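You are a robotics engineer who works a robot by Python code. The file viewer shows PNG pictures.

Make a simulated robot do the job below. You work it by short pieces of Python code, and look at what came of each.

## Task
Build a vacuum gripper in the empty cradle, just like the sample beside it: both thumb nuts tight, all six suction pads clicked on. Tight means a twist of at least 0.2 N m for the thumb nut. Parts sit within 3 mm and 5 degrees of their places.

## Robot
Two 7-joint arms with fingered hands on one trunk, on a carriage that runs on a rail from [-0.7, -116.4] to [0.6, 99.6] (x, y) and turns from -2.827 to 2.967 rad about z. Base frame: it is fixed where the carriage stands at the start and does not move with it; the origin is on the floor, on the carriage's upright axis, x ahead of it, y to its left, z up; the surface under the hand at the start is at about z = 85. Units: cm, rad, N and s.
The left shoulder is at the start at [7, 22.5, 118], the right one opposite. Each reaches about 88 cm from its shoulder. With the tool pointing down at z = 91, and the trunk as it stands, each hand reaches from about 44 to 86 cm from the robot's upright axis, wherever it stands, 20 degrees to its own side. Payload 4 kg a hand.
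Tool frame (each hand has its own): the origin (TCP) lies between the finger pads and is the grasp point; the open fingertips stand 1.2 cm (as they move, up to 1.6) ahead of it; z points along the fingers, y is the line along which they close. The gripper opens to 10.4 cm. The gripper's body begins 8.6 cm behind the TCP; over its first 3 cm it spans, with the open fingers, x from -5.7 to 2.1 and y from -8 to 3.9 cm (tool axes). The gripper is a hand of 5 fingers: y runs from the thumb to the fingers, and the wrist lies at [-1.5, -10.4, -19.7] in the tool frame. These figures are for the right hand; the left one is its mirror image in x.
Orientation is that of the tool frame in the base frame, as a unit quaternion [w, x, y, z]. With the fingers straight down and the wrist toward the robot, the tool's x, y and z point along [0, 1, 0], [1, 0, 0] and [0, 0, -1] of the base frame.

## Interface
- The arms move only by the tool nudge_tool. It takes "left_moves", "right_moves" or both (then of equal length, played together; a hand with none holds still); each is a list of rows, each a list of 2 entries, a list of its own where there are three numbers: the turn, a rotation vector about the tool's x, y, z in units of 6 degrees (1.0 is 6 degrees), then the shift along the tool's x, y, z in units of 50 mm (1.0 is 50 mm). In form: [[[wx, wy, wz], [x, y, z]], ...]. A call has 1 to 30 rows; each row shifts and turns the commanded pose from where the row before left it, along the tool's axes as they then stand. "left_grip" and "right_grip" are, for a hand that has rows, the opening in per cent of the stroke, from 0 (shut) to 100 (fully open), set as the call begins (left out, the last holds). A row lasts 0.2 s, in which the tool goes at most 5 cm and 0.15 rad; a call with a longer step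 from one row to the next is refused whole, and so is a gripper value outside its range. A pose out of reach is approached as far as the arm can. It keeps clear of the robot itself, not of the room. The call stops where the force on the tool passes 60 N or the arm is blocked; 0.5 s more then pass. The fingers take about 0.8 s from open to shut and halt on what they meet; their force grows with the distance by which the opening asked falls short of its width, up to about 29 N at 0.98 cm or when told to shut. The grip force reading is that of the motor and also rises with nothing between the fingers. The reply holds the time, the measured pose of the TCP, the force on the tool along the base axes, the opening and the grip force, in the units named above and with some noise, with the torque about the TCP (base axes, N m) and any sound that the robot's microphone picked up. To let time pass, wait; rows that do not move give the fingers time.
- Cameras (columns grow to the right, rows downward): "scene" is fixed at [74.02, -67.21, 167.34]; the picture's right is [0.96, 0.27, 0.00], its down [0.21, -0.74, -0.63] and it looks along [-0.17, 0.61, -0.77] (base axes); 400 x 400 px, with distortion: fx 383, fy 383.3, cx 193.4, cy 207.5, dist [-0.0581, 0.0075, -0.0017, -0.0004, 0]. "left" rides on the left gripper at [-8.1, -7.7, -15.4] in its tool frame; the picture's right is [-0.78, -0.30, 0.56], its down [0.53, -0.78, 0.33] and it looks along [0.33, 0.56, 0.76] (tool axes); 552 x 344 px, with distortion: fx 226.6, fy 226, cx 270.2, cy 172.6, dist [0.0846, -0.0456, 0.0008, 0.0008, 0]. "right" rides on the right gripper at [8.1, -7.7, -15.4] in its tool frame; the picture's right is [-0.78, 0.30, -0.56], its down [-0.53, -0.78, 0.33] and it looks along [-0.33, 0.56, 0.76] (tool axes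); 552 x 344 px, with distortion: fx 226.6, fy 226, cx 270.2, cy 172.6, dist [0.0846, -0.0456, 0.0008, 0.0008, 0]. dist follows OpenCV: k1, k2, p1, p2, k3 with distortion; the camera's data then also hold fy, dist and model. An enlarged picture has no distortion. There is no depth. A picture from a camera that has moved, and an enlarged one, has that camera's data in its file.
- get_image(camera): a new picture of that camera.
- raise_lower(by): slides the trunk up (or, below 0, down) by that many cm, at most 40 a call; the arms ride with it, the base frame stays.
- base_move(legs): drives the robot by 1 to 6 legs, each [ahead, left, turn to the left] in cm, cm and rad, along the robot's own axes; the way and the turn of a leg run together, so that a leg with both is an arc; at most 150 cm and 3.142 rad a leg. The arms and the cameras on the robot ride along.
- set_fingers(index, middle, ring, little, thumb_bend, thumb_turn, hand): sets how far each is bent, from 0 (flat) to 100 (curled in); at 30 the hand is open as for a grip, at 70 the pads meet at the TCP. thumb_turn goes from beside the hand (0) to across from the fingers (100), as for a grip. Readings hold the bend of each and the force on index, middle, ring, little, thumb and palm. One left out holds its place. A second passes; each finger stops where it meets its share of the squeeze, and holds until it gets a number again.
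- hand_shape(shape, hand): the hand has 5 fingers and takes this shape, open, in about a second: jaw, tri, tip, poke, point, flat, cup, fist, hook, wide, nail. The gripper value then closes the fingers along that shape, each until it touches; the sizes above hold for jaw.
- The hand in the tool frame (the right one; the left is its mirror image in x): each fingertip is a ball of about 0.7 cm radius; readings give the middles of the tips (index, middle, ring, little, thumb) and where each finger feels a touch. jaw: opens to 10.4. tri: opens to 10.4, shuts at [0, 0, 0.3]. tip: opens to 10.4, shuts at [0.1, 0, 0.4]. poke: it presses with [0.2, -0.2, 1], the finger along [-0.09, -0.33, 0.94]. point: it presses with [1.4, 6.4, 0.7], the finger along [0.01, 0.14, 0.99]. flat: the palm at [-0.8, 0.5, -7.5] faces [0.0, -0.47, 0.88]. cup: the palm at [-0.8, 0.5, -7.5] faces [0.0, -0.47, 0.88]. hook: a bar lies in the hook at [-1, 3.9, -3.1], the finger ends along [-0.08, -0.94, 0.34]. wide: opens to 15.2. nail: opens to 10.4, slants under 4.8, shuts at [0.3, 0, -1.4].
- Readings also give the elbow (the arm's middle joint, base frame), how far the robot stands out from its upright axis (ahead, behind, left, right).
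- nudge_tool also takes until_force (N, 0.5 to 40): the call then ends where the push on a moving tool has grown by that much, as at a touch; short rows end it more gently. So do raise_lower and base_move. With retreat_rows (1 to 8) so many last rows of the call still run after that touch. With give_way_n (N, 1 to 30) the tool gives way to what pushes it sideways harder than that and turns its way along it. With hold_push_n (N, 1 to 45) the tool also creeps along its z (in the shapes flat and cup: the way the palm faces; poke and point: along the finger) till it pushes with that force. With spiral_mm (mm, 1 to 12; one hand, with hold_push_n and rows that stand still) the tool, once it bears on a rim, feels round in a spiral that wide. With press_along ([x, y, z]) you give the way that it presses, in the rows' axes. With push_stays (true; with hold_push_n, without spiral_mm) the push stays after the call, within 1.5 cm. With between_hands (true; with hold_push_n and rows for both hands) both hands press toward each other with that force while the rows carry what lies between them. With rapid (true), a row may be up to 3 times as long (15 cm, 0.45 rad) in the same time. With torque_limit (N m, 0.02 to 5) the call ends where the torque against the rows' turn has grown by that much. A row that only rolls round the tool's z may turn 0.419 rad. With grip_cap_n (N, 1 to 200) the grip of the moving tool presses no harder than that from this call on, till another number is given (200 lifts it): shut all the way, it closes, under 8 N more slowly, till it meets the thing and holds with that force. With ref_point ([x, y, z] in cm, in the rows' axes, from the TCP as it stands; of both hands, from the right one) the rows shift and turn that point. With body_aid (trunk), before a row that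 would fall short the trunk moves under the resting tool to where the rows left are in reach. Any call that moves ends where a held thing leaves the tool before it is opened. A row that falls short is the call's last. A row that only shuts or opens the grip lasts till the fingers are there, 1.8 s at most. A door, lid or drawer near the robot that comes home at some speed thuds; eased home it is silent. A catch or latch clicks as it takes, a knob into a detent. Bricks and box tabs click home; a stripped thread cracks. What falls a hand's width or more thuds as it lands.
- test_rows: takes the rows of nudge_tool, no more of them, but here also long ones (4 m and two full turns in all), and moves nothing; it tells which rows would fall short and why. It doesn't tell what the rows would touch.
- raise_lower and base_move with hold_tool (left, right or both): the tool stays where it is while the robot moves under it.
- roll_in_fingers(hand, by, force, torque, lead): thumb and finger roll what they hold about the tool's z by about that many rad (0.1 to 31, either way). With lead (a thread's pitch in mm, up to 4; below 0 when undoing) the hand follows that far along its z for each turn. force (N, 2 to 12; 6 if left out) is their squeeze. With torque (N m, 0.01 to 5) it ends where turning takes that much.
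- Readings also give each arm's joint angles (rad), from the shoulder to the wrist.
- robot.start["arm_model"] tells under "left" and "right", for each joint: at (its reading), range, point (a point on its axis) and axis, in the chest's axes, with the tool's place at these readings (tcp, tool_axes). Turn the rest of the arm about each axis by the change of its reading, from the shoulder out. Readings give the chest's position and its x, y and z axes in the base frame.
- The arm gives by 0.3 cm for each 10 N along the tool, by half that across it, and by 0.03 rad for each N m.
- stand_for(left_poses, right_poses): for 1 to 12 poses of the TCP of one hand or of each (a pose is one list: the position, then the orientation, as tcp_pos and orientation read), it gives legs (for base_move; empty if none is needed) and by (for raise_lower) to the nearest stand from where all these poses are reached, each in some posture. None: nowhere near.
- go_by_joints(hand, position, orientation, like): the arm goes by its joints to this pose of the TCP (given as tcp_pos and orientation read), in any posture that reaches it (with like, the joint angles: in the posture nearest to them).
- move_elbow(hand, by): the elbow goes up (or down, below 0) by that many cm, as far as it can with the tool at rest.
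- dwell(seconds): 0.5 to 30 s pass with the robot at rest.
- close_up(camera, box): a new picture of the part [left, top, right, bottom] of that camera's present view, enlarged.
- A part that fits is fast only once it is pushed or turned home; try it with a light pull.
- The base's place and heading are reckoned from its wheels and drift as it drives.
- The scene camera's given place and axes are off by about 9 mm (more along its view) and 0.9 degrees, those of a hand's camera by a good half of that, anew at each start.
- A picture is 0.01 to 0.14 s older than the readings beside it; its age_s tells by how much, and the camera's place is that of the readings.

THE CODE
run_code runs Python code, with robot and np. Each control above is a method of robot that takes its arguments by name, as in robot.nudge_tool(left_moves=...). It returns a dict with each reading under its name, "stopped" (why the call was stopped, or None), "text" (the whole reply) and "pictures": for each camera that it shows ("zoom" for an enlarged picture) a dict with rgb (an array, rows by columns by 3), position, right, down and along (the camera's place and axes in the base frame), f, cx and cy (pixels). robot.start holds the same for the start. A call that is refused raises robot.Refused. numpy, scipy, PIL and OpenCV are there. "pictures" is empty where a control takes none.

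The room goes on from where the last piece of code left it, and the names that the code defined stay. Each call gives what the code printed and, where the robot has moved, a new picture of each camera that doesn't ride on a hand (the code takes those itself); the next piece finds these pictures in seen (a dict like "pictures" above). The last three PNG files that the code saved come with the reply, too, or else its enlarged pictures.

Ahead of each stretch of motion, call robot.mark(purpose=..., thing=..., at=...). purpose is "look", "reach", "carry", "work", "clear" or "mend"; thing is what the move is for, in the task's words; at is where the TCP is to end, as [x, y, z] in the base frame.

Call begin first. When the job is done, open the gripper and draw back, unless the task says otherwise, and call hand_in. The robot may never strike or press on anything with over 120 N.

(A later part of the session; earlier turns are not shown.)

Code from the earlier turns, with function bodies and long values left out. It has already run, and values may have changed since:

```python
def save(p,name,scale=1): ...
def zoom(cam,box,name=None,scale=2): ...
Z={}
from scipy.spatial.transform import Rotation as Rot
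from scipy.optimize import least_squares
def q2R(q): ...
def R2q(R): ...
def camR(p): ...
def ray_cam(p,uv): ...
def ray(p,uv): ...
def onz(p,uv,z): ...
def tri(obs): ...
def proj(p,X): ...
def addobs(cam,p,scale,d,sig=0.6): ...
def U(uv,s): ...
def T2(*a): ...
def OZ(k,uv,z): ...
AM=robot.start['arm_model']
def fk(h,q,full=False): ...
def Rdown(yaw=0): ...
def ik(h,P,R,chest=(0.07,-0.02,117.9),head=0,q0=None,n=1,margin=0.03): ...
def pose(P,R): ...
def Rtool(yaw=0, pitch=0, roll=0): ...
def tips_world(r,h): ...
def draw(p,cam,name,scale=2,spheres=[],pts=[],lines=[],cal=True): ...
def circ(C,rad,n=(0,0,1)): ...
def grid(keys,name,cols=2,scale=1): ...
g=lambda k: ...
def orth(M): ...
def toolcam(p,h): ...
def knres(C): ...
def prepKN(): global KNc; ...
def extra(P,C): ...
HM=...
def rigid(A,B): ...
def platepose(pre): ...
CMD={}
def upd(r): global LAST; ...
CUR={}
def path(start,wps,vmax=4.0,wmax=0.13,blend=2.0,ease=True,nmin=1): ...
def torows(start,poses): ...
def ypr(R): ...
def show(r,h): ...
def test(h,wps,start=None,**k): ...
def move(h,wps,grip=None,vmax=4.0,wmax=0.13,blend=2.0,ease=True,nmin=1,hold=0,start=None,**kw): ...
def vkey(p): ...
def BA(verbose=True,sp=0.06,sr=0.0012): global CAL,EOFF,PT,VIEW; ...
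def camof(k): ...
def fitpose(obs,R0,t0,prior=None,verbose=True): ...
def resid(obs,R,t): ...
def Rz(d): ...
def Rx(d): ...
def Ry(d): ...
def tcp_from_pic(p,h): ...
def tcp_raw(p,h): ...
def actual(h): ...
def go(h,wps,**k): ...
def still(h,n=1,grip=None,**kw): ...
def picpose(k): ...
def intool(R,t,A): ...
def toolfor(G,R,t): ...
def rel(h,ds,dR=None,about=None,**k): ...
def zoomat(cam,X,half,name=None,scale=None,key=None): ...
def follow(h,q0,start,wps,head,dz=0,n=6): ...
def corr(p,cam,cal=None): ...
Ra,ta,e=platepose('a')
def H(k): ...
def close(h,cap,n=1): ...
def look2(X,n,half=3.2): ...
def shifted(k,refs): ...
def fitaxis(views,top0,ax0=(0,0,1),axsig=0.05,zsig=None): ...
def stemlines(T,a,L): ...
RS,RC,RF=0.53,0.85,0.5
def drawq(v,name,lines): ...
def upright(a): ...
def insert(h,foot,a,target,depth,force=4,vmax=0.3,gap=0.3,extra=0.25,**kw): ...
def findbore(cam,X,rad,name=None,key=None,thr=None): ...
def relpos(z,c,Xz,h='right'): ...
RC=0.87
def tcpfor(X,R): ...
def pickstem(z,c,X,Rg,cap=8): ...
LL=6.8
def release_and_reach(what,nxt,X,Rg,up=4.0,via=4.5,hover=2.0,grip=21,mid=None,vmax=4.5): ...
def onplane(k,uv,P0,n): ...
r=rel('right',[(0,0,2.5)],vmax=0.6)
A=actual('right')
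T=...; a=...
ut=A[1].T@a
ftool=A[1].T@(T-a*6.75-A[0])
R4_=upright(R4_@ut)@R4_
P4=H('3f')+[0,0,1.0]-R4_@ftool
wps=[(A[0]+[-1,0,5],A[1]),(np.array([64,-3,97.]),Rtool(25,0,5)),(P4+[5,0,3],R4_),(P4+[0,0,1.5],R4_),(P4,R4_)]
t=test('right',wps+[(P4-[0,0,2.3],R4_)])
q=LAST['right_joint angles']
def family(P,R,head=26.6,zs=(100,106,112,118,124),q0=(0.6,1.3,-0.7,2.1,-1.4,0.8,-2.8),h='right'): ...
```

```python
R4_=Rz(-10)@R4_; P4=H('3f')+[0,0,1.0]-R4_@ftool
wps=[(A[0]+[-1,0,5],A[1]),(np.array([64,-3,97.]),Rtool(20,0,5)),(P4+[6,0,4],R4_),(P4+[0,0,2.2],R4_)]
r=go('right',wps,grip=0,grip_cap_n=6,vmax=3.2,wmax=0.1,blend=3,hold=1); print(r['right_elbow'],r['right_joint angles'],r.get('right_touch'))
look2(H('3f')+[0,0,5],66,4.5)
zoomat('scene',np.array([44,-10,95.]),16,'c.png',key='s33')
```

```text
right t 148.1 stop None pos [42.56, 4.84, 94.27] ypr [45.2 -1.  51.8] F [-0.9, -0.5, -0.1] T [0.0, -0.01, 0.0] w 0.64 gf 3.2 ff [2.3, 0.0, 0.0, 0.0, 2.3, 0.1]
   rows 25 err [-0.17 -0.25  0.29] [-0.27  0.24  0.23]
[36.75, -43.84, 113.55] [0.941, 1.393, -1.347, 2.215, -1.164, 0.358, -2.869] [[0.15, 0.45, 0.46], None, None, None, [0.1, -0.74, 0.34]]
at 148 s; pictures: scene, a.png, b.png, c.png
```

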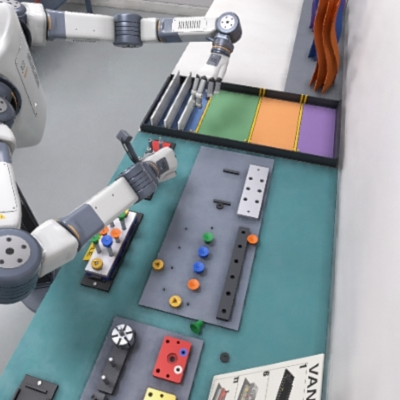

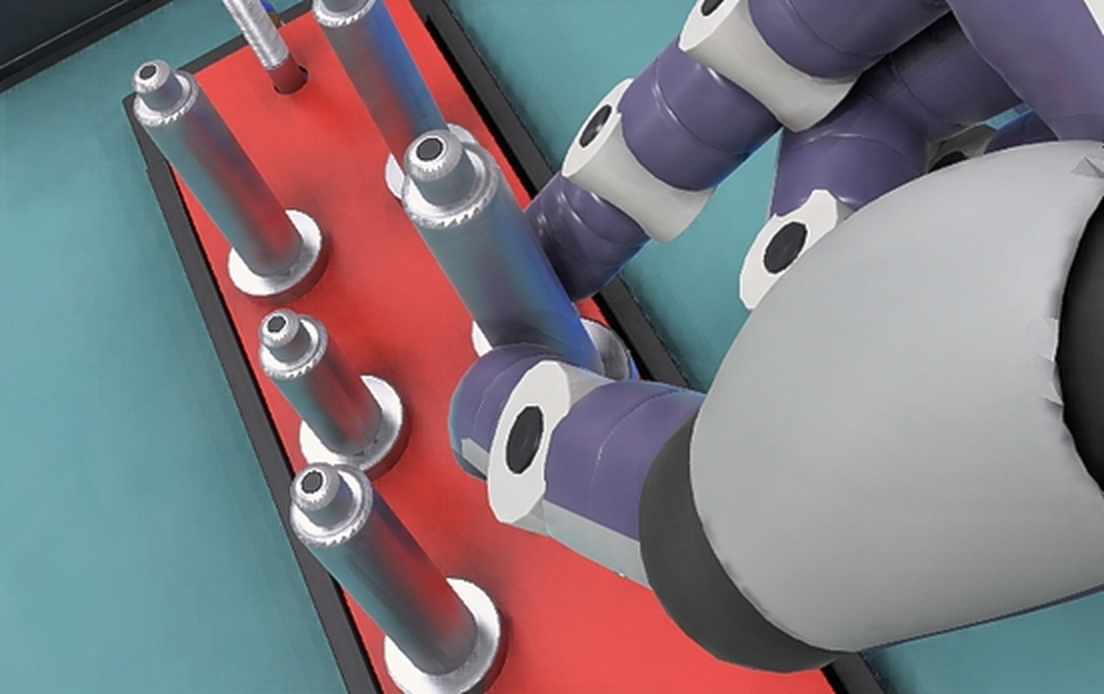

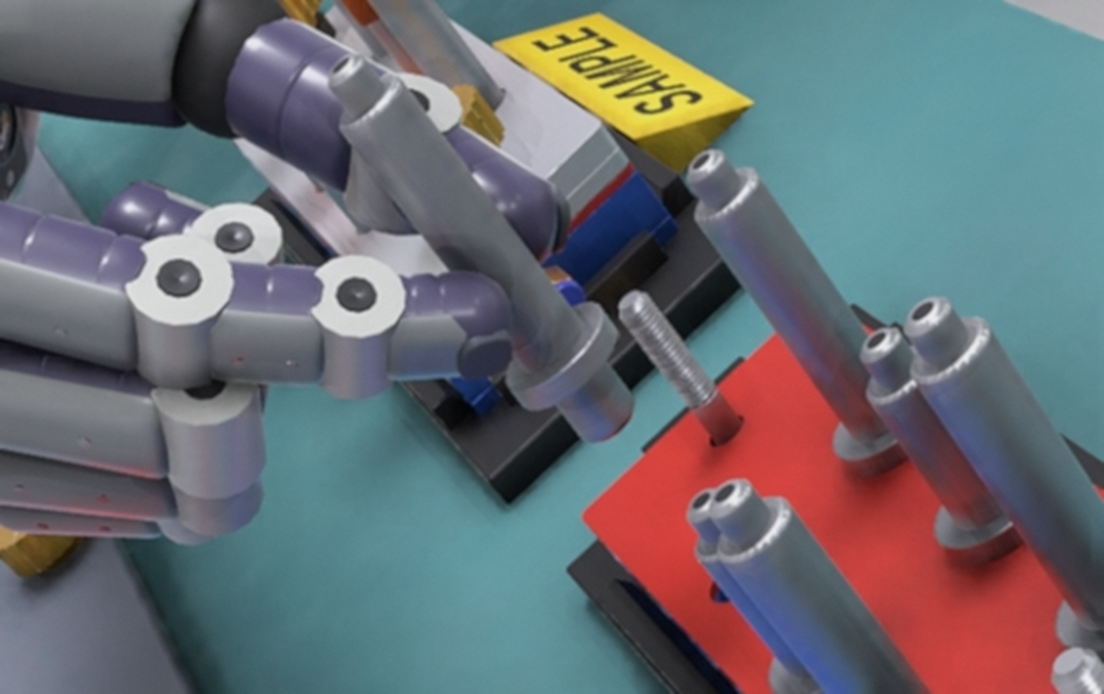

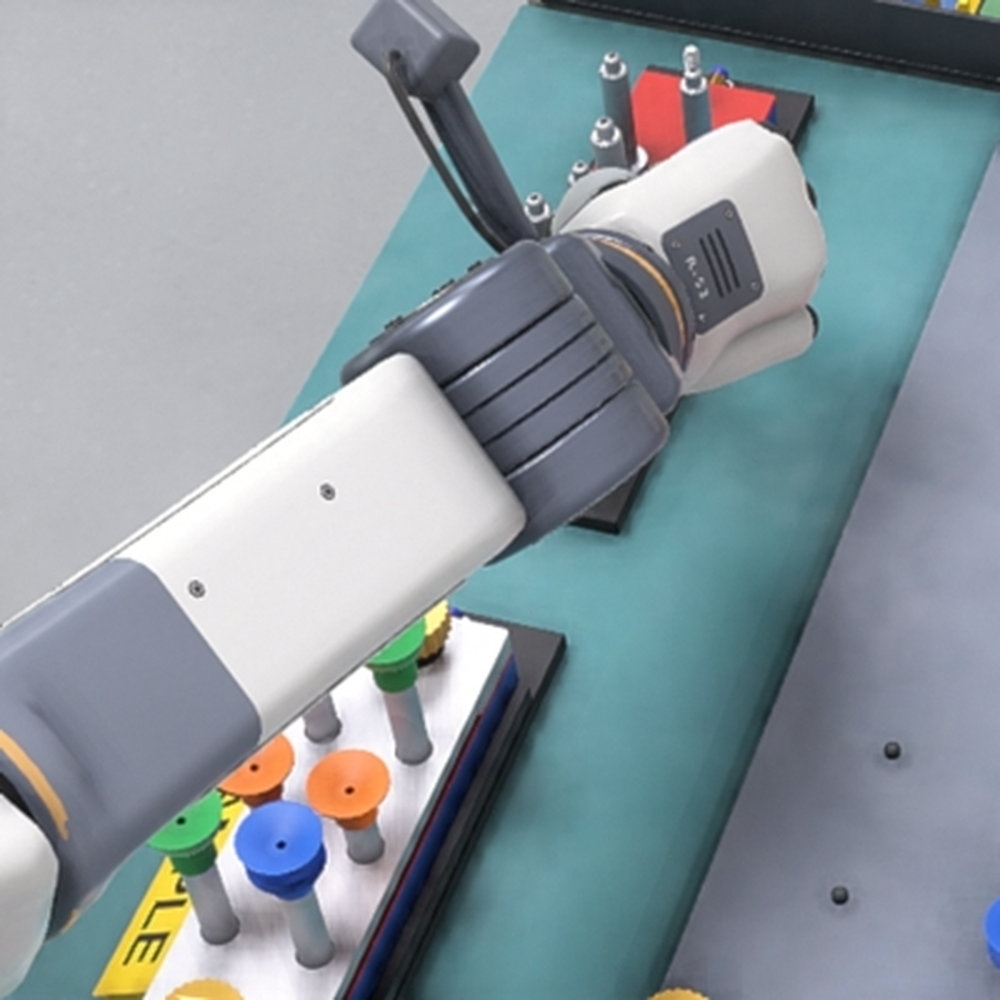

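```python
tops={}
for k,ul,ur in [('3n',(703,159),(311,483)),('2n',(876,340),(277,324)),('1n',(923,311),(148,72))]:
    tops[k]=T2(('l66',ul),('r66',ur)); print(k,tops[k],H(k))
refs=[(H('3n')+[0,0,5.63],(311,483)),(H('2n')+[0,0,3.63],(277,324)),(H('1n')+[0,0,5.63],(148,72))]
V=[('l66',[(PT['aBt'],(631,303))],(343,65),[((510,385),RC),((603,308),RC),((575,425),RF),((627,389),RF),((440,130),RS),((415,235),RS)],[((556,346),LL-1.55)]),
   ('r66',refs,(429,149),[((450,290),RS),((545,250),RS)])]
T,a=fitaxis(V,CUR['right'][0]+[0,0,3.3],axsig=0.1)
foot=T-a*LL; print('foot',foot,'hole',H('3f'))
drawq(V[1],'a.png',stemlines(T,a,LL)+[circ(H(k),0.87) for k in HM if len(k)==2])
q=LAST['right_joint angles']; P,R,pts=fk('right',q,True); ch=np.array(LAST['chest position']); Rc=np.array(LAST['chest axes']).T
W=Rc@pts[5]+ch; Rr=np.eye(3)
for i in range(5): Rr=Rr@Rot.from_rotvec(np.array(AM['right']['axis'][i])*(q[i]-AM['right']['at'][i])).as_matrix()
ax=Rc@Rr@np.array(AM['right']['axis'][5]); print('wrist',W,'axis',ax)
zoomat('left',np.array([45,-14,99.]),11,key='l67'); draw(Z['l67'],'left','b.png',lines=[circ(W+s_*4.2*ax,4.2,ax) for s_ in (-1,1)]+[circ(PT['sG1']+[0,0,0.6],1.3)])
draw(Z['s33'],'scene','c.png',2.5,lines=[circ(W+s_*4.2*ax,4.2,ax) for s_ in (-1,1)]+[circ(PT['sG1']+[0,0,0.6],1.3)])
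print(PT['sG1'])
```

```text
3n (array([38.846,  5.146, 93.106]), [0.02, 0.02]) [38.974  5.323 87.525]
2n (array([38.961,  9.134, 91.082]), [0.03, 0.03]) [39.002  9.323 87.523]
1n (array([38.982, 13.125, 93.059]), [0.02, 0.02]) [39.031 13.323 87.521]
   l66 shift [-0.024  0.006 -0.008]
   r66 shift [0.107 0.126 0.137]
top [42.075  5.08  97.763] axis [-0.018  0.012  1.   ] tilt 1.2 res [ 0.   0.6 -2.1  0.2  1.1 -0.6 -1.   1.1  2.7  0.   0.3 -0.8 -0.1 -1.  -0.9  0.9  2.2]
foot [42.196  5.    90.964] hole [42.174  5.301 87.522]
   r66 shift [0.107 0.126 0.137]
wrist [ 46.735 -14.127 105.203] axis [-0.674  0.347  0.652]
[ 41.975 -15.704  94.404]
at 148 s; pictures: a.png, b.png, c.png
```

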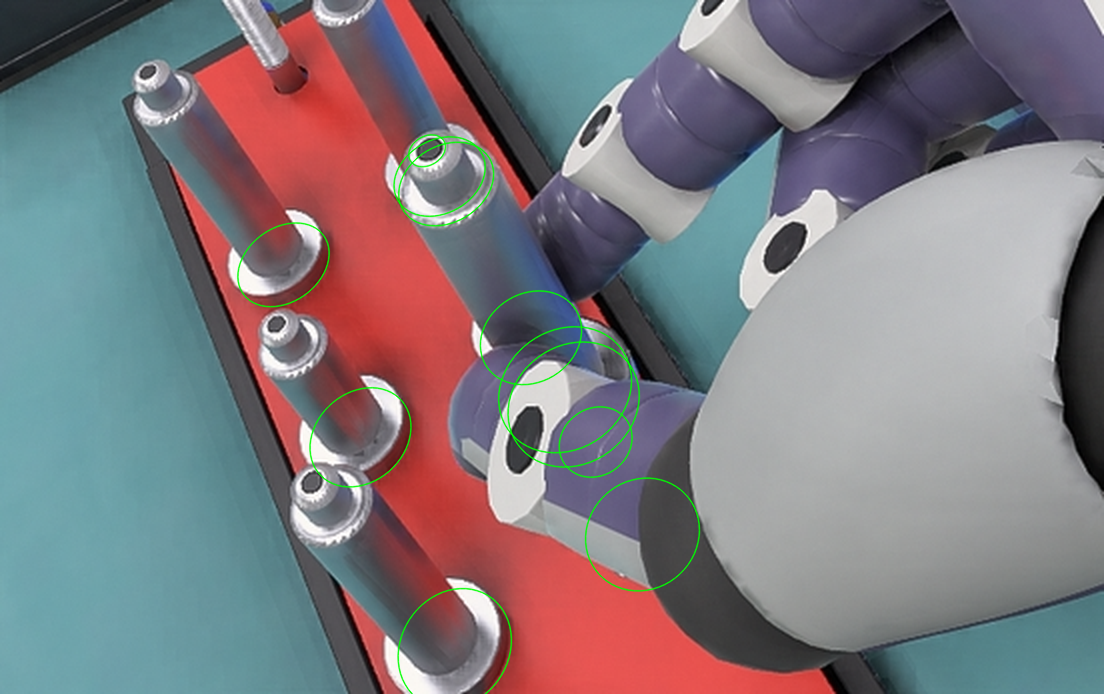

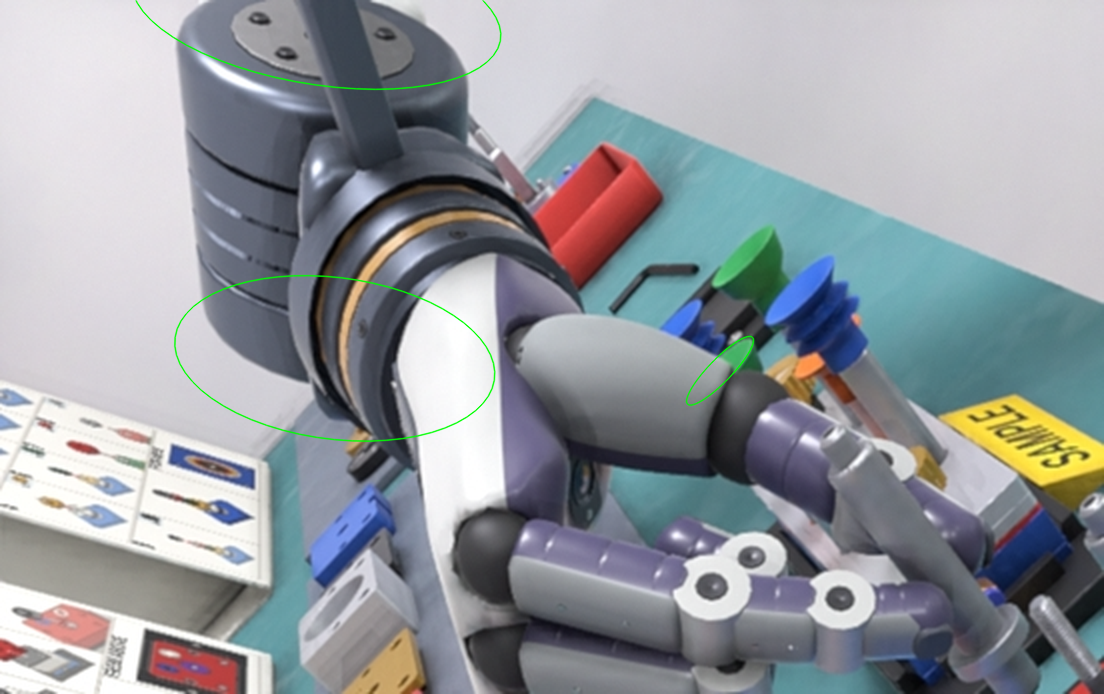

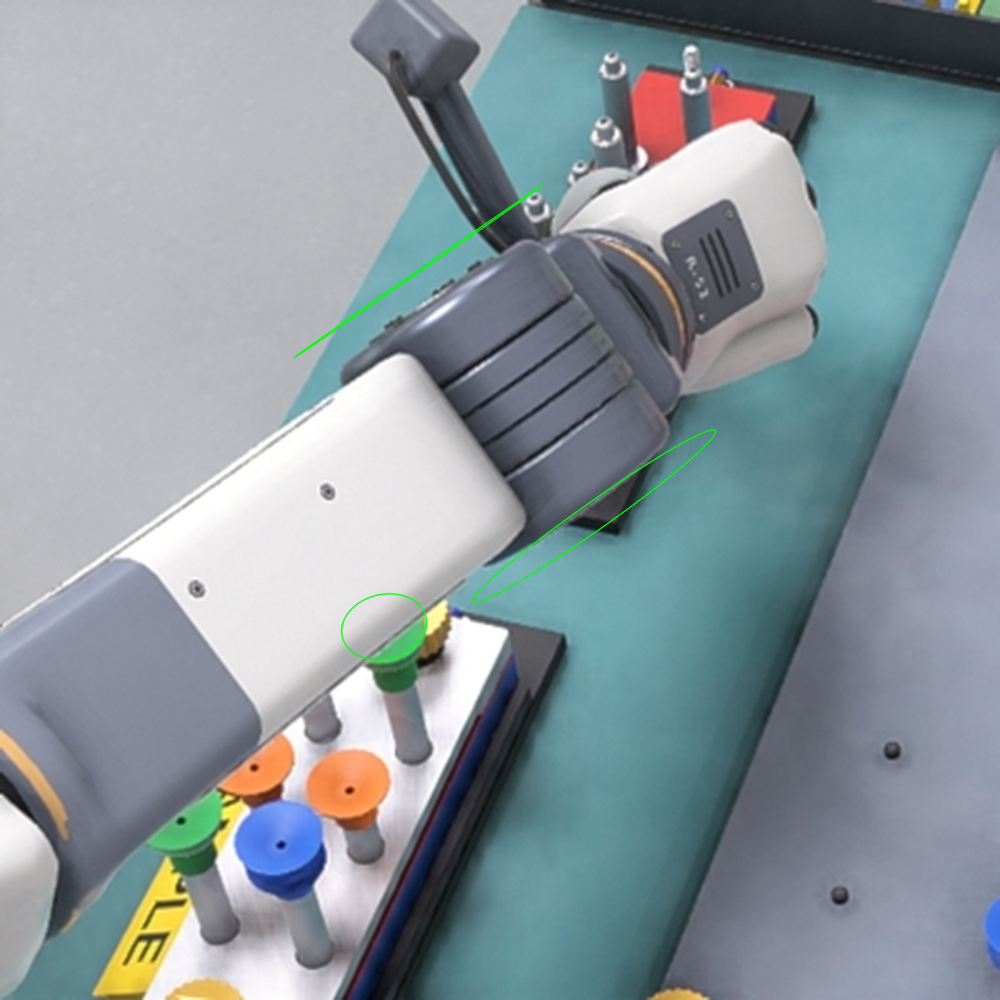

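```python
def fitaxis(views,top0,ax0=(0,0,1),axsig=0.05,zsig=None,through=None):
    L=[]
    for v in views:
        k,refs,tp,sil=v[:4]; q,sc=shifted(k,refs)
        if tp: L.append(('p',ray(q,U(tp,sc)),0))
        for uv,rad in sil: L.append(('s',ray(q,U(uv,sc)),rad))
        if len(v)>4:
            for uv,dp in v[4]: L.append(('p',ray(q,U(uv,sc)),dp))
        if len(v)>5:
            for uv,dp,rad in v[5]: L.append(('c',ray(q,U(uv,sc)),(dp,rad)))
    ax0=np.array(ax0,float); ax0/=np.linalg.norm(ax0); e1=np.cross(ax0,[0.3,0.9,0.1]); e1/=np.linalg.norm(e1); e2=np.cross(ax0,e1)
    def un(x):
        a=ax0+x[3]*e1+x[4]*e2; return top0+x[:3],a/np.linalg.norm(a)
    def f(x):
        T,a=un(x); r=[]
        for kind,(o,d),v in L:
            if kind=='p': r+=list(np.cross(T-v*a-o,d)/0.025)
            elif kind=='c':
                C=T-v[0]*a; X=o+d*((C-o)@a)/(d@a); r.append((np.linalg.norm(X-C)-v[1])*max(abs(d@a),0.4)/0.025)
            else:
                n=np.cross(a,d); n/=np.linalg.norm(n); r.append((abs((T-o)@n)-v)/0.03)
        if through is not None: r+=list(np.cross(through-T,a)/0.08)
        return np.r_[r,x[3:]/axsig,x[:2]/1.0,x[2]/(zsig or 1.0)]
    s=least_squares(f,np.zeros(5)); T,a=un(s.x)
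    print('top',T,'axis',a,'tilt %.1f'%np.degrees(np.arccos(abs(a[2]))),'res',s.fun[:-5].round(1))
    return T,a
Z['r68']=zoomat('right',T-a*4,2.3,'a.png'); Z['l68']=zoomat('left',T-a*3.6,4.2,'b.png')
Pp,Rp_=picpose('r66'); print('pinch',Pp+[0.107,0.126,0.137]+Rp_@[0.125,-0.145,0.40], 'axis there',T-a*3.6)
```

```text
pinch [42.283  5.011 94.139] axis there [42.139  5.038 94.164]
at 148 s; pictures: a.png, b.png
```

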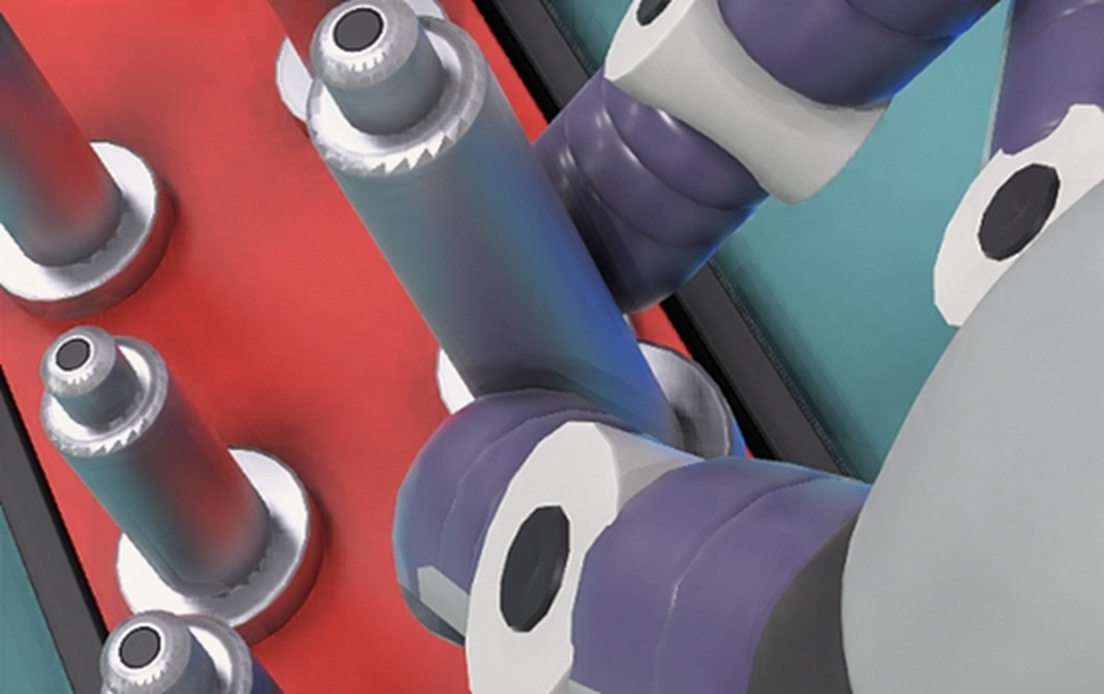

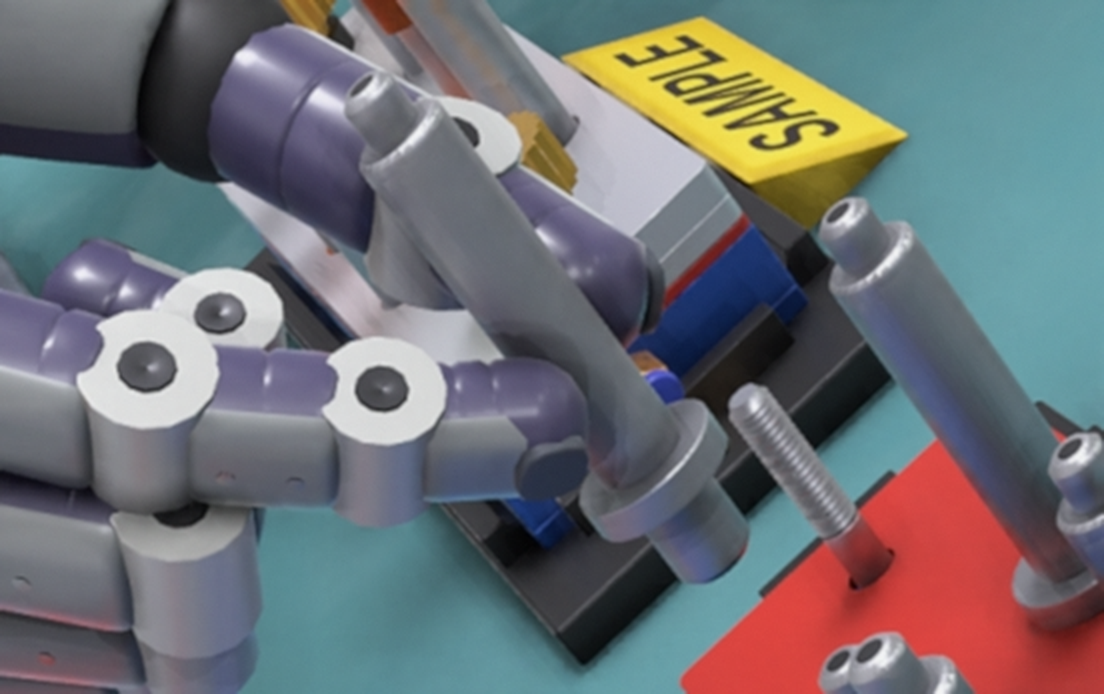

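```python
V=[('l68',[(PT['aBt'],(745,399))],(360,83),[((584,503),RC),((701,404),RC),((668,565),RF),((738,510),RF),((500,188),RS),((470,315),RS)],[((643,454),LL-1.55)]),
   ('r68',[(H('2n')+[0,0,0.4],(214,538)),(H('1n')+[0,0,0.4],(72,221))],(358,28),[((400,284),RS),((600,278),RS)],[],[((670,349),LL-1.55,RC),((715,390),LL-1.55,RC),((732,440),LL-1.55,RC)])]
T,a=fitaxis(V,CUR['right'][0]+[0,0,3.3],axsig=0.1)
foot=T-a*LL; print('foot',foot,'hole',H('3f'))
drawq(V[1],'c.png',stemlines(T,a,LL)+[circ(H(k)+[0,0,0.4],0.87) for k in HM if len(k)==2])
```

```text
l68 shift [-0.011  0.011 -0.022]
   r68 shift [0.09  0.102 0.177]
top [42.077  5.054 97.815] axis [-0.022 -0.01   1.   ] tilt 1.4 res [ 1.   0.2 -0.8 -1.3 -0.   0.5 -0.2 -0.2  0.6 -1.   0.5 -0.9 -0.3 -0.6 -0.5  0.4  0.4  1.   0.1  0.3]
foot [42.229  5.124 91.017] hole [42.174  5.301 87.522]
   r68 shift [0.09  0.102 0.177]
at 148 s; pictures: c.png
```

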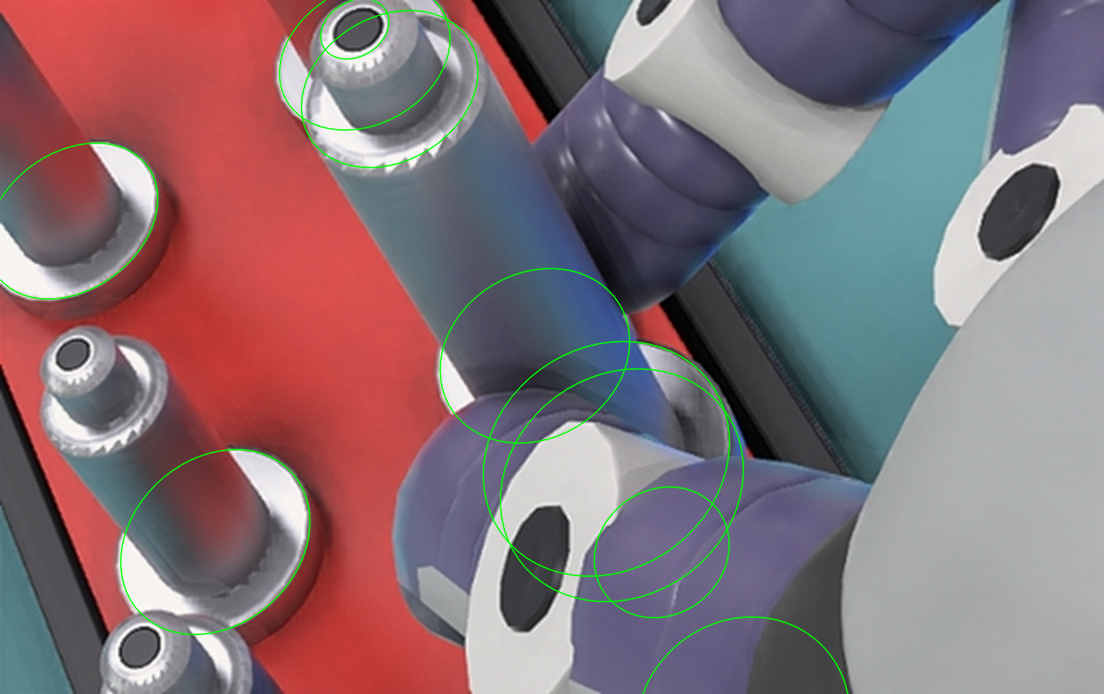

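```python
dR=upright(a); d=H('3f')+[-0.02,0,0.45]-foot
r=rel('right',[d],dR=dR,about=foot,vmax=0.7,wmax=0.02,hold=1); print(r['right_elbow'],r['right_joint angles'],r.get('right_touch'))
Tp=H('3f')+[0,0,0.45+LL]
Z['r69']=zoomat('right',Tp-[0,0,3.6],2.8,'a.png'); Z['l69']=zoomat('left',Tp-[0,0,3.6],4.2,'b.png')
```

```text
right t 149.7 stop None pos [42.58, 5.11, 91.24] ypr [45.2  0.4 52.5] F [-0.1, 0.2, -0.8] T [0.02, -0.02, 0.04] w 0.64 gf 2.8 ff [2.4, 0.0, 0.0, 0.0, 2.3, 0.1]
   rows 8 err [0.03 0.15 0.1 ] [ 0.14  0.3  -0.01]
[37.64, -42.9, 112.16] [0.876, 1.349, -1.36, 2.162, -1.131, 0.333, -2.946] [[0.13, 0.43, 0.48], None, None, None, [0.08, -0.7, 0.31]]
at 150 s; pictures: scene, a.png, b.png
```

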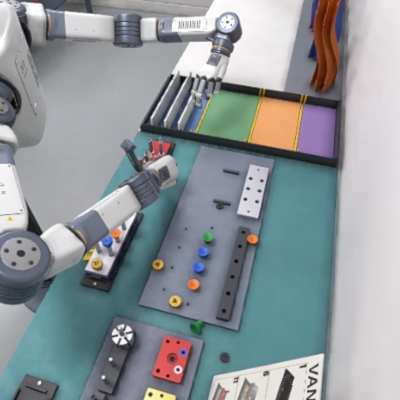

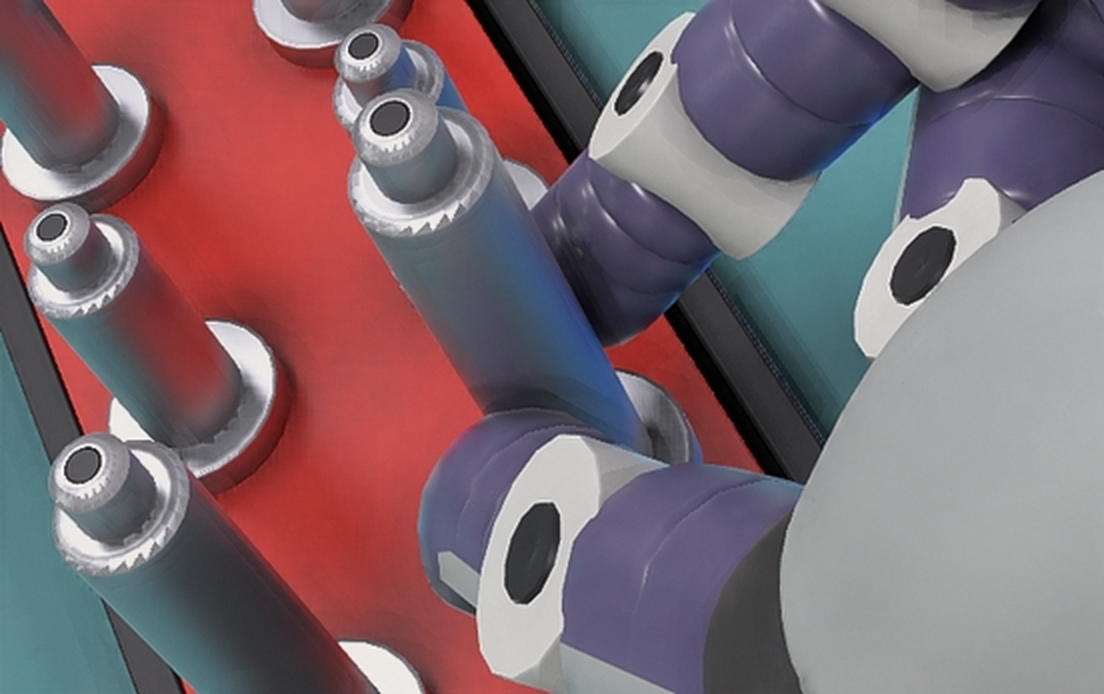

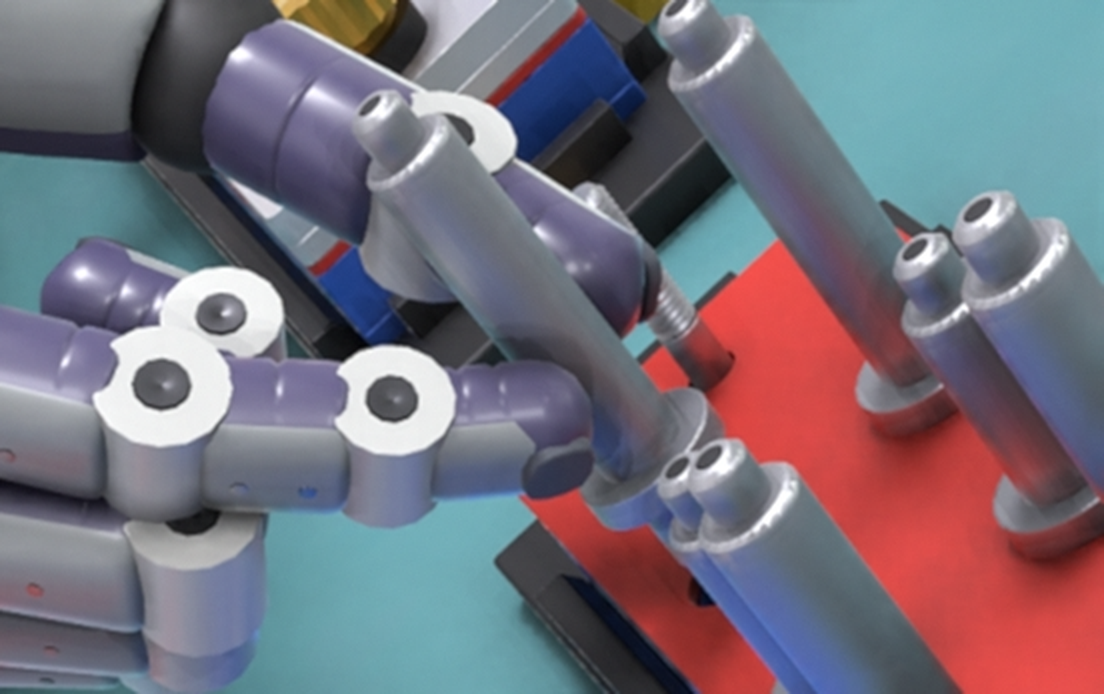

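```python
V=[('l69',[(PT['aBt'],(589,197))],(371,105),[((583,493),RC),((700,394),RC),((500,185),RS),((470,315),RS)],[((642,444),LL-1.55)]),
   ('r69',[(H('2n')+[0,0,0.4],(193,399)),(H('1n')+[0,0,0.4],(76,133))],(389,118),[((430,328),RS),((600,338),RS)],[],[((645,379),LL-1.55,RC),((678,410),LL-1.55,RC),((692,450),LL-1.55,RC)])]
T,a=fitaxis(V,CUR['right'][0]+[0,0,3.3],axsig=0.1)
foot=T-a*LL; print('foot',foot,'hole',H('3f'))
if np.linalg.norm((foot-H('3f'))[:2])<0.4:
    r=insert('right',foot,a,H('3f')+[-0.02,0,0],1.0,force=2.0,vmax=0.2,extra=0.0); print(r['right_elbow'],r['right_joint angles'])
    Z['r70']=zoomat('right',Tp-[0,0,5],2.8,'a.png'); Z['l70']=zoomat('left',Tp-[0,0,5],4.2,'b.png')
```

```text
l69 shift [ 0.05  -0.02   0.033]
   r69 shift [0.136 0.006 0.054]
top [42.127  5.267 94.821] axis [0.002 0.004 1.   ] tilt 0.3 res [ 1.  -0.3  0.5  0.5 -1.  -0.2  2.3 -1.  -0.2  0.6 -0.4  0.8  0.7  1.1 -0.1  0.3 -1.5 -1.8]
foot [42.113  5.237 88.021] hole [42.174  5.301 87.522]
right t 151.9 stop None pos [42.61, 5.27, 89.68] ypr [45.2  0.4 52.5] F [-0.5, -0.1, 0.0] T [-0.02, -0.01, 0.0] w 0.64 gf 3.0 ff [2.2, 0.0, 0.0, 0.0, 2.5, 0.0]
   left to the seat -0.05 touch [[0.09, 0.43, 0.54], None, None, None, [0.12, -0.65, 0.5]] []
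[37.8, -42.53, 111.66] [0.836, 1.326, -1.356, 2.133, -1.11, 0.316, -3.002]
at 152 s; pictures: scene, a.png, b.png
```

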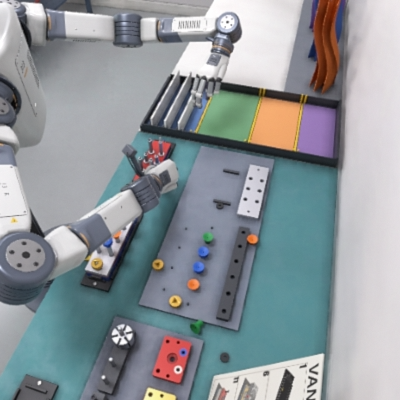

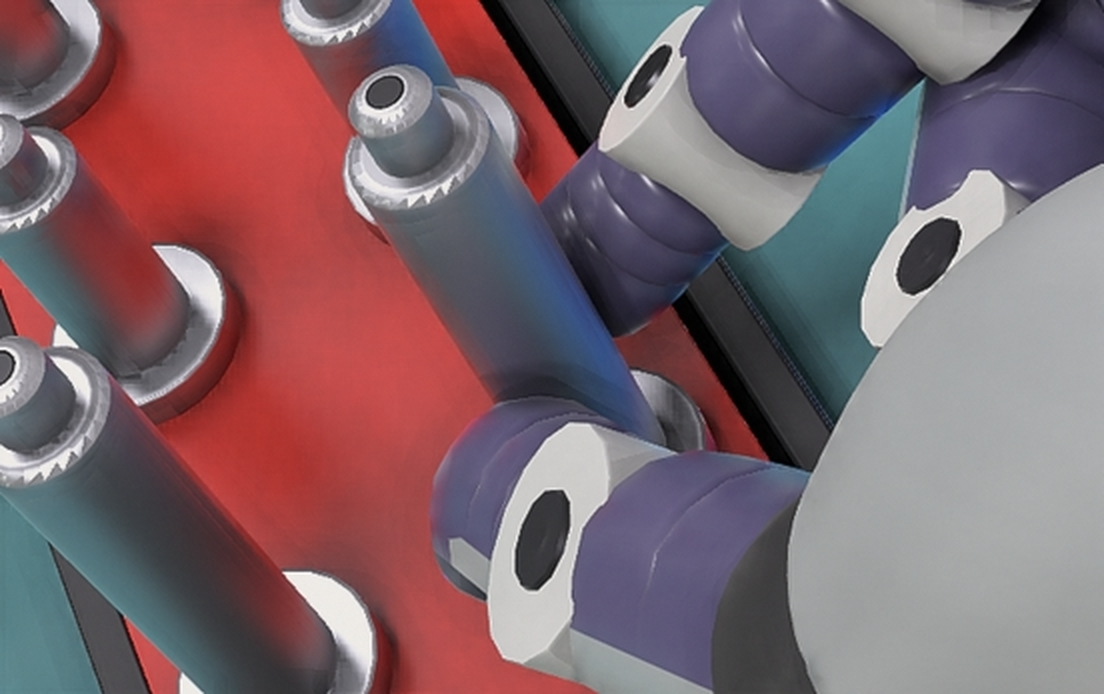

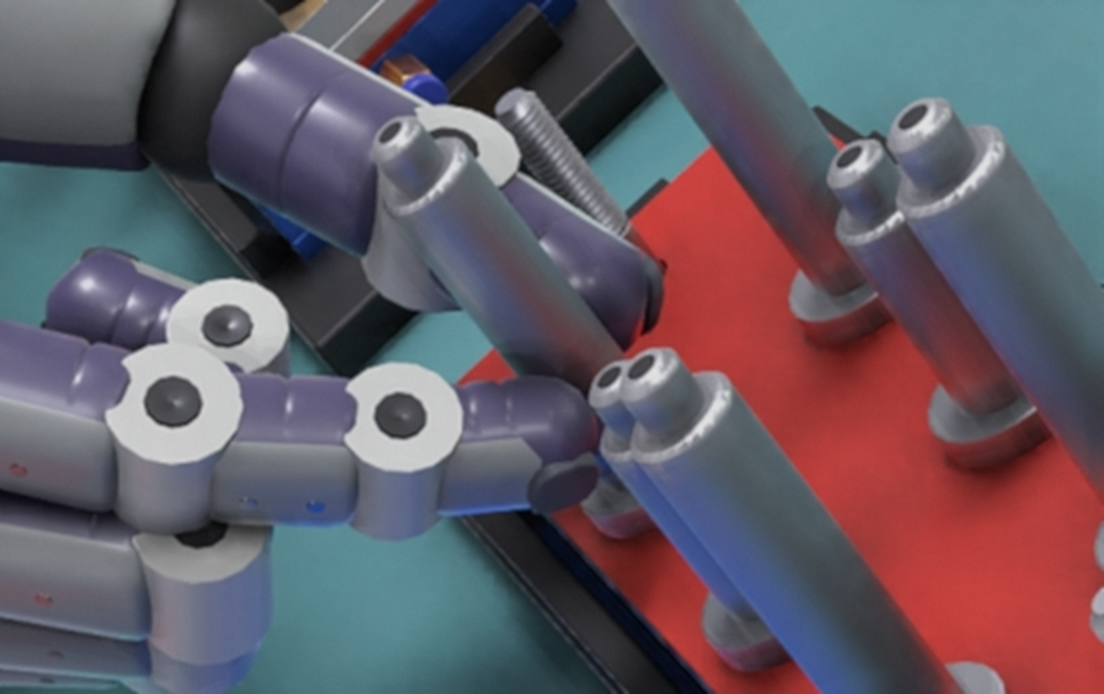

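```python
Rw,tw,_=platepose('w'); print(tw,Rot.from_matrix(Rw).as_euler('ZYX',degrees=True))
yw=Rot.from_matrix(Rw).as_euler('ZYX',degrees=True)[0]; ya=Rot.from_matrix(Ra).as_euler('ZYX',degrees=True)[0]
A=actual('right'); back=-A[1][:,2]; Rg=Rtool(yw)
w1=[(A[0]+back*3+[0.6,-0.6,0],A[1]),(A[0]+back*3+[5,-2,4],Rtool(35,0,40)),(tw+[-3,0,9],Rg),(tw+[0,0,5],Rg)]
t=test('right',w1+[(tw,Rg),(tw+[0,0,8],Rg),(ta+[0,0,8],Rtool(ya)),(ta+[0,0,1],Rtool(ya))],vmax=8,wmax=0.25,ease=False); print(t)
if t.startswith('every'):
    robot.mark(purpose="clear",thing="last long stem",at=[float(v) for v in w1[0][0]])
    r=still('right',1,grip=17)
    robot.mark(purpose="reach",thing="white cover plate",at=[float(v) for v in tw])
    r=go('right',w1,vmax=3.5,wmax=0.12,blend=2); print(r['right_elbow'],r['right_joint angles'])
    r=robot.hand_shape(shape='jaw',hand='right'); upd(r)
    zoomat('left',ta+[0,0,2.5],6,'a.png',key='l71'); zoomat('scene',ta+[0,0,2],11,'b.png',key='s34')
    Z['r71']=zoom('right',[90,90,350,290],'c.png',2)
```

```text
[71.155  7.083 86.998] [-0.49   0.012  0.003]
every row is in reach
right fingertips at the last pose, as now bent (base frame): [[41.5, 9.3, 88.2], [40.3, 8.3, 94.0], [40.0, 6.7, 94.7], [39.9, 5.5, 95.3], [39.3, 9.2, 88.3]]
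right t 153.2 stop None pos [42.61, 5.28, 89.69] ypr [45.3  0.3 52.4] F [-0.2, -0.5, -0.6] T [0.02, 0.0, 0.02] w 1.66 gf 0.0 ff [0.1, 0.0, 0.0, 0.0, 0.0, 0.0]
   tips [[0.0, 1.61, 0.51], [-0.84, -0.39, -4.85], [-2.51, -0.65, -5.66], [-3.58, -0.84, -6.33], [0.03, -1.69, 0.28]] touch None mean [0.09, -0.01, 0.15]
right t 156.7 stop None pos [71.12, 7.1, 92.11] ypr [-0.4  0.   0.3] F [0.4, 0.7, -0.2] T [-0.02, 0.04, -0.01] w 1.66 gf 0.1 ff [0.0, 0.0, 0.1, 0.0, 0.1, 0.1]
   rows 15 err [-0.03  0.02  0.11] [ 0.32 -0.    0.09]
[47.96, -23.27, 106.65] [1.124, 0.674, -1.079, 1.543, -2.527, 1.506, -1.955]
at 158 s; pictures: scene, a.png, b.png, c.png
```

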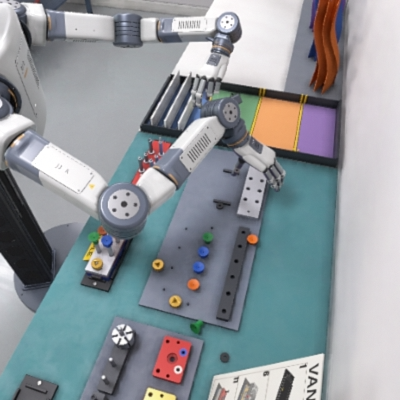

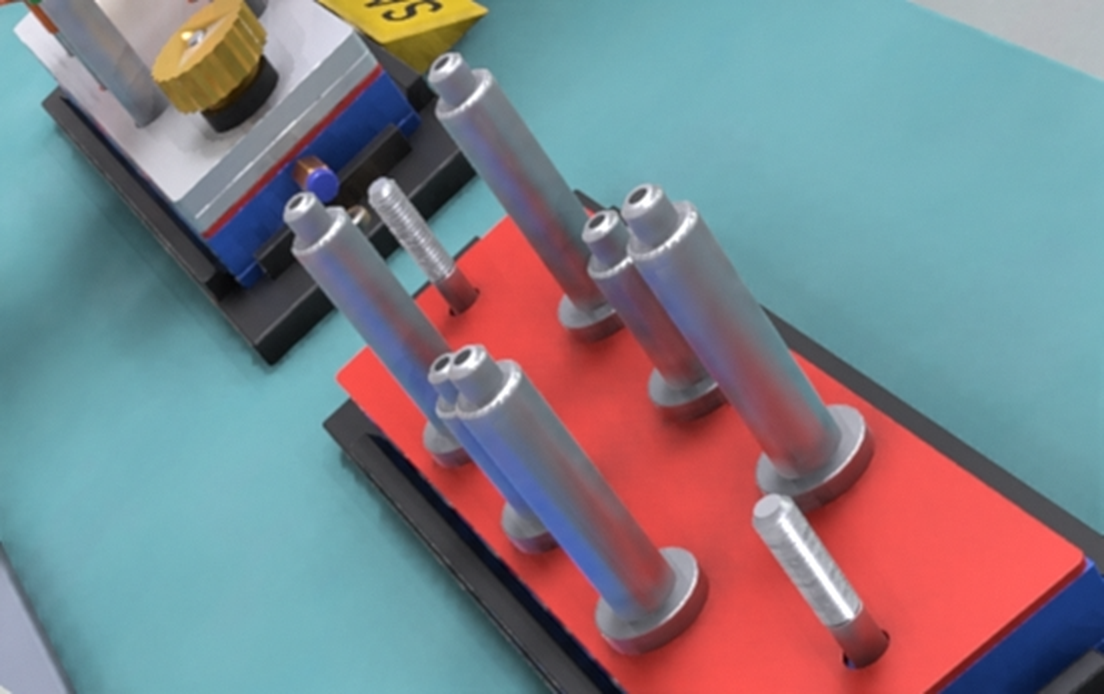

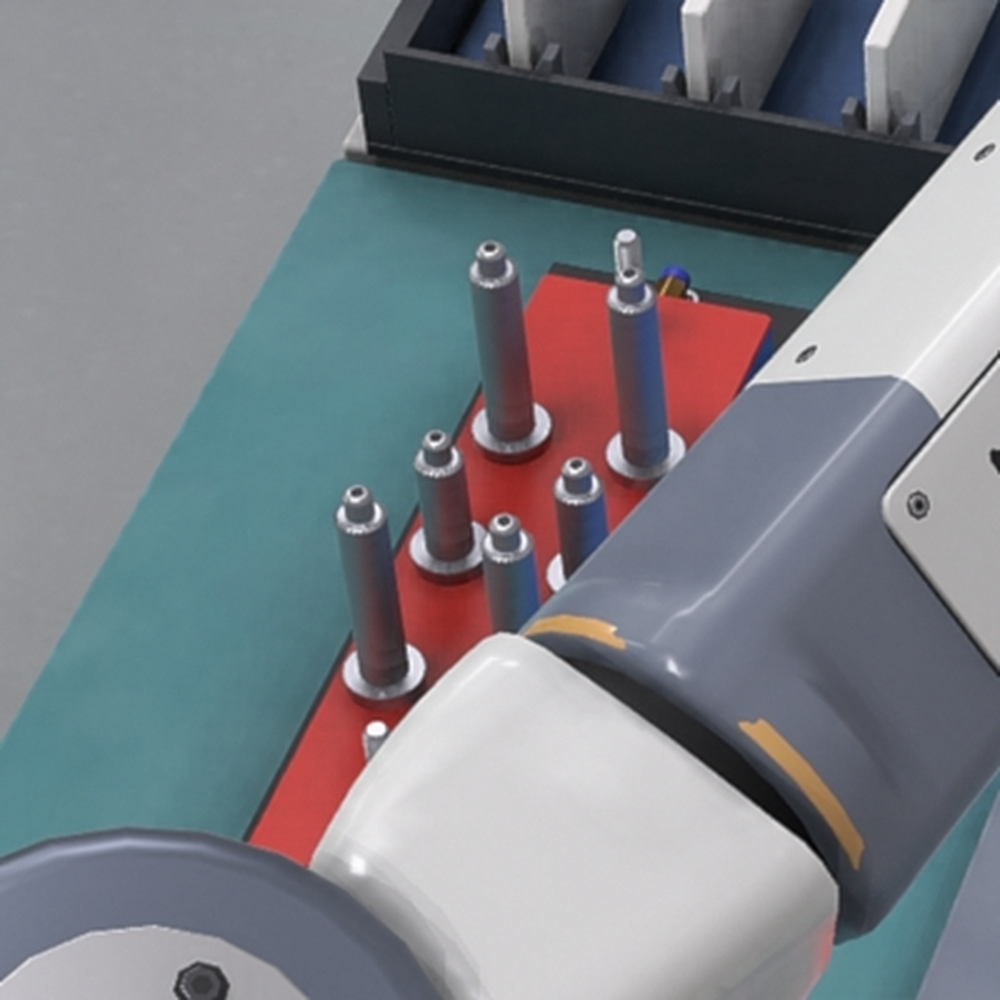

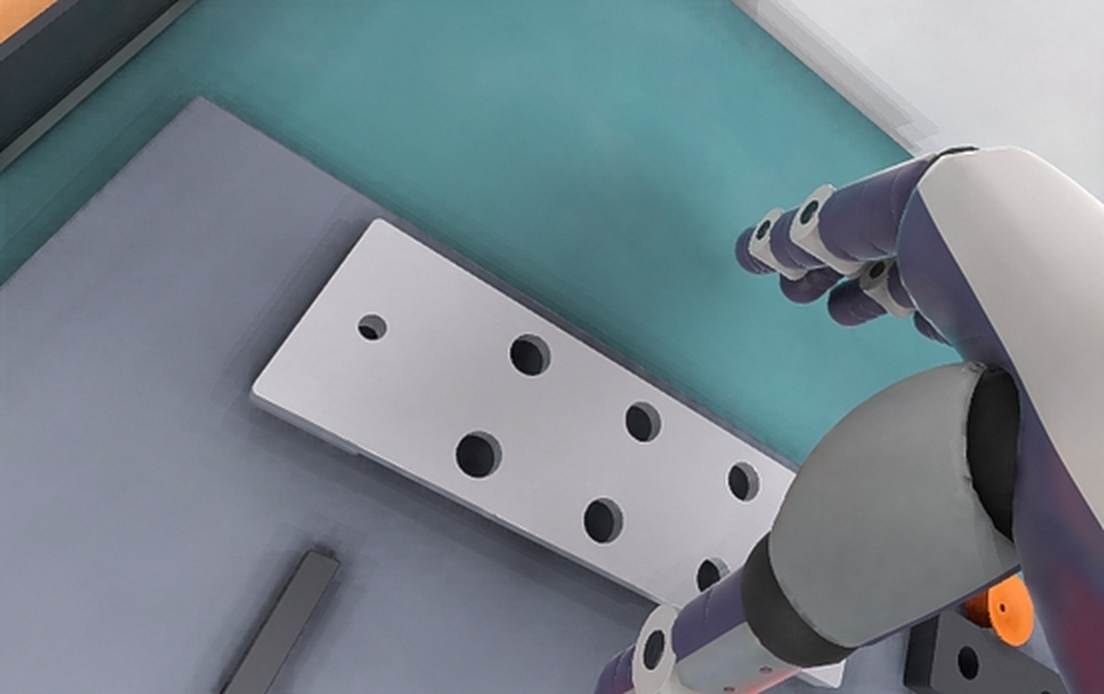

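```python
addobs('left',Z['l71'],2,dict(t3n=(441,63),t3f=(297,203),t2n=(596,222),t1n=(637,196),t2f=(440,365),t1f=(461,356),aBt=(379,189),aAt=(768,507)))
addobs('scene',Z['s34'],2.5,dict(t1n=(490,249),t1f=(629,274),t2n=(435,437),t2f=(576,465),t3n=(357,492),t3f=(504,521),aAt=(627,237),aBt=(376,730)))
addobs('right',Z['r71'],2,dict(wA=(372,327),w1f=(530,355),w1n=(478,454),w2f=(643,421),w2n=(603,521),w3f=(743,482),O1=(1003,607),r1=(968,662)))
addobs('right',Z['r66'],2,dict(t3n=(311,483),t2n=(277,324),t1n=(148,72)))
s=BA()
Ra,ta,_=platepose('a'); Rw,tw,_=platepose('w'); print(ta,tw)
for k in ['1n','1f','2n','2f','3n','3f']: print(k,PT['t'+k]-H(k))
yw=Rot.from_matrix(Rw).as_euler('ZYX',degrees=True)[0]; ya=Rot.from_matrix(Ra).as_euler('ZYX',degrees=True)[0]; Rg=Rtool(yw)
st=tcp_from_pic(Z['r71'],'right'); print(st[0],CUR['right'][0])
Pg=tw+[0.1,0.15,0.08]
r=move('right',[(Pg+[0,0,2.0],Rg),(Pg,Rg)],start=st,grip=68,grip_cap_n=14,vmax=1.0,blend=0.5,until_force=4); CMD['right']=None
print(r['right_fingertips'],r['right_bend'],r.get('right_touch'))
zoomat('right',tw,6,'a.png',key='r72')
```

```text
rms 0.3254483641164613 views 0.4499910390173816 epoch [ 0.047  0.072 -0.   ]
scene [-0.004  0.002  0.007  0.464 -0.63   1.94 ] +- [0.002 0.002 0.001 0.184 0.162 0.11 ]
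left [-0.008 -0.004  0.001 -0.519  0.014  0.206] +- [0.002 0.002 0.002 0.047 0.049 0.06 ]
right [ 0.     0.005 -0.003 -0.165 -0.144 -0.757] +- [0.002 0.002 0.001 0.052 0.049 0.066]
[40.592  9.243 87.489] [71.144  7.065 86.974]
1n [-0.013 -0.069  5.588]
1f [-0.015 -0.065  5.616]
2n [-0.01  -0.054  3.602]
2f [ 0.02  -0.065  3.609]
3n [-0.078 -0.048  5.617]
3f [-0.04  -0.026  5.602]
[71.12   7.011 92.059] [71.15  7.08 92.11]
right t 160.8 stop None pos [71.47, 7.12, 86.97] ypr [-0.3 -0.2 -0.1] F [-0.2, -0.4, 0.0] T [-0.06, 0.0, 0.0] w 7.22 gf 0.0 ff [0.1, 0.1, 0.0, 0.1, 0.0, 0.0]
   rows 8 err [ 0.23 -0.09 -0.08] [-0.08 -0.24  0.08]
[[0.64, 4.21, 0.44], [-1.08, 4.19, 0.39], [-2.72, 4.32, 0.01], [-4.32, 4.46, -1.29], [0.02, -4.38, 0.32]] [43.0, 43.0, 43.0, 43.0, 42.0, 99.0] None
at 161 s; pictures: scene, a.png
```

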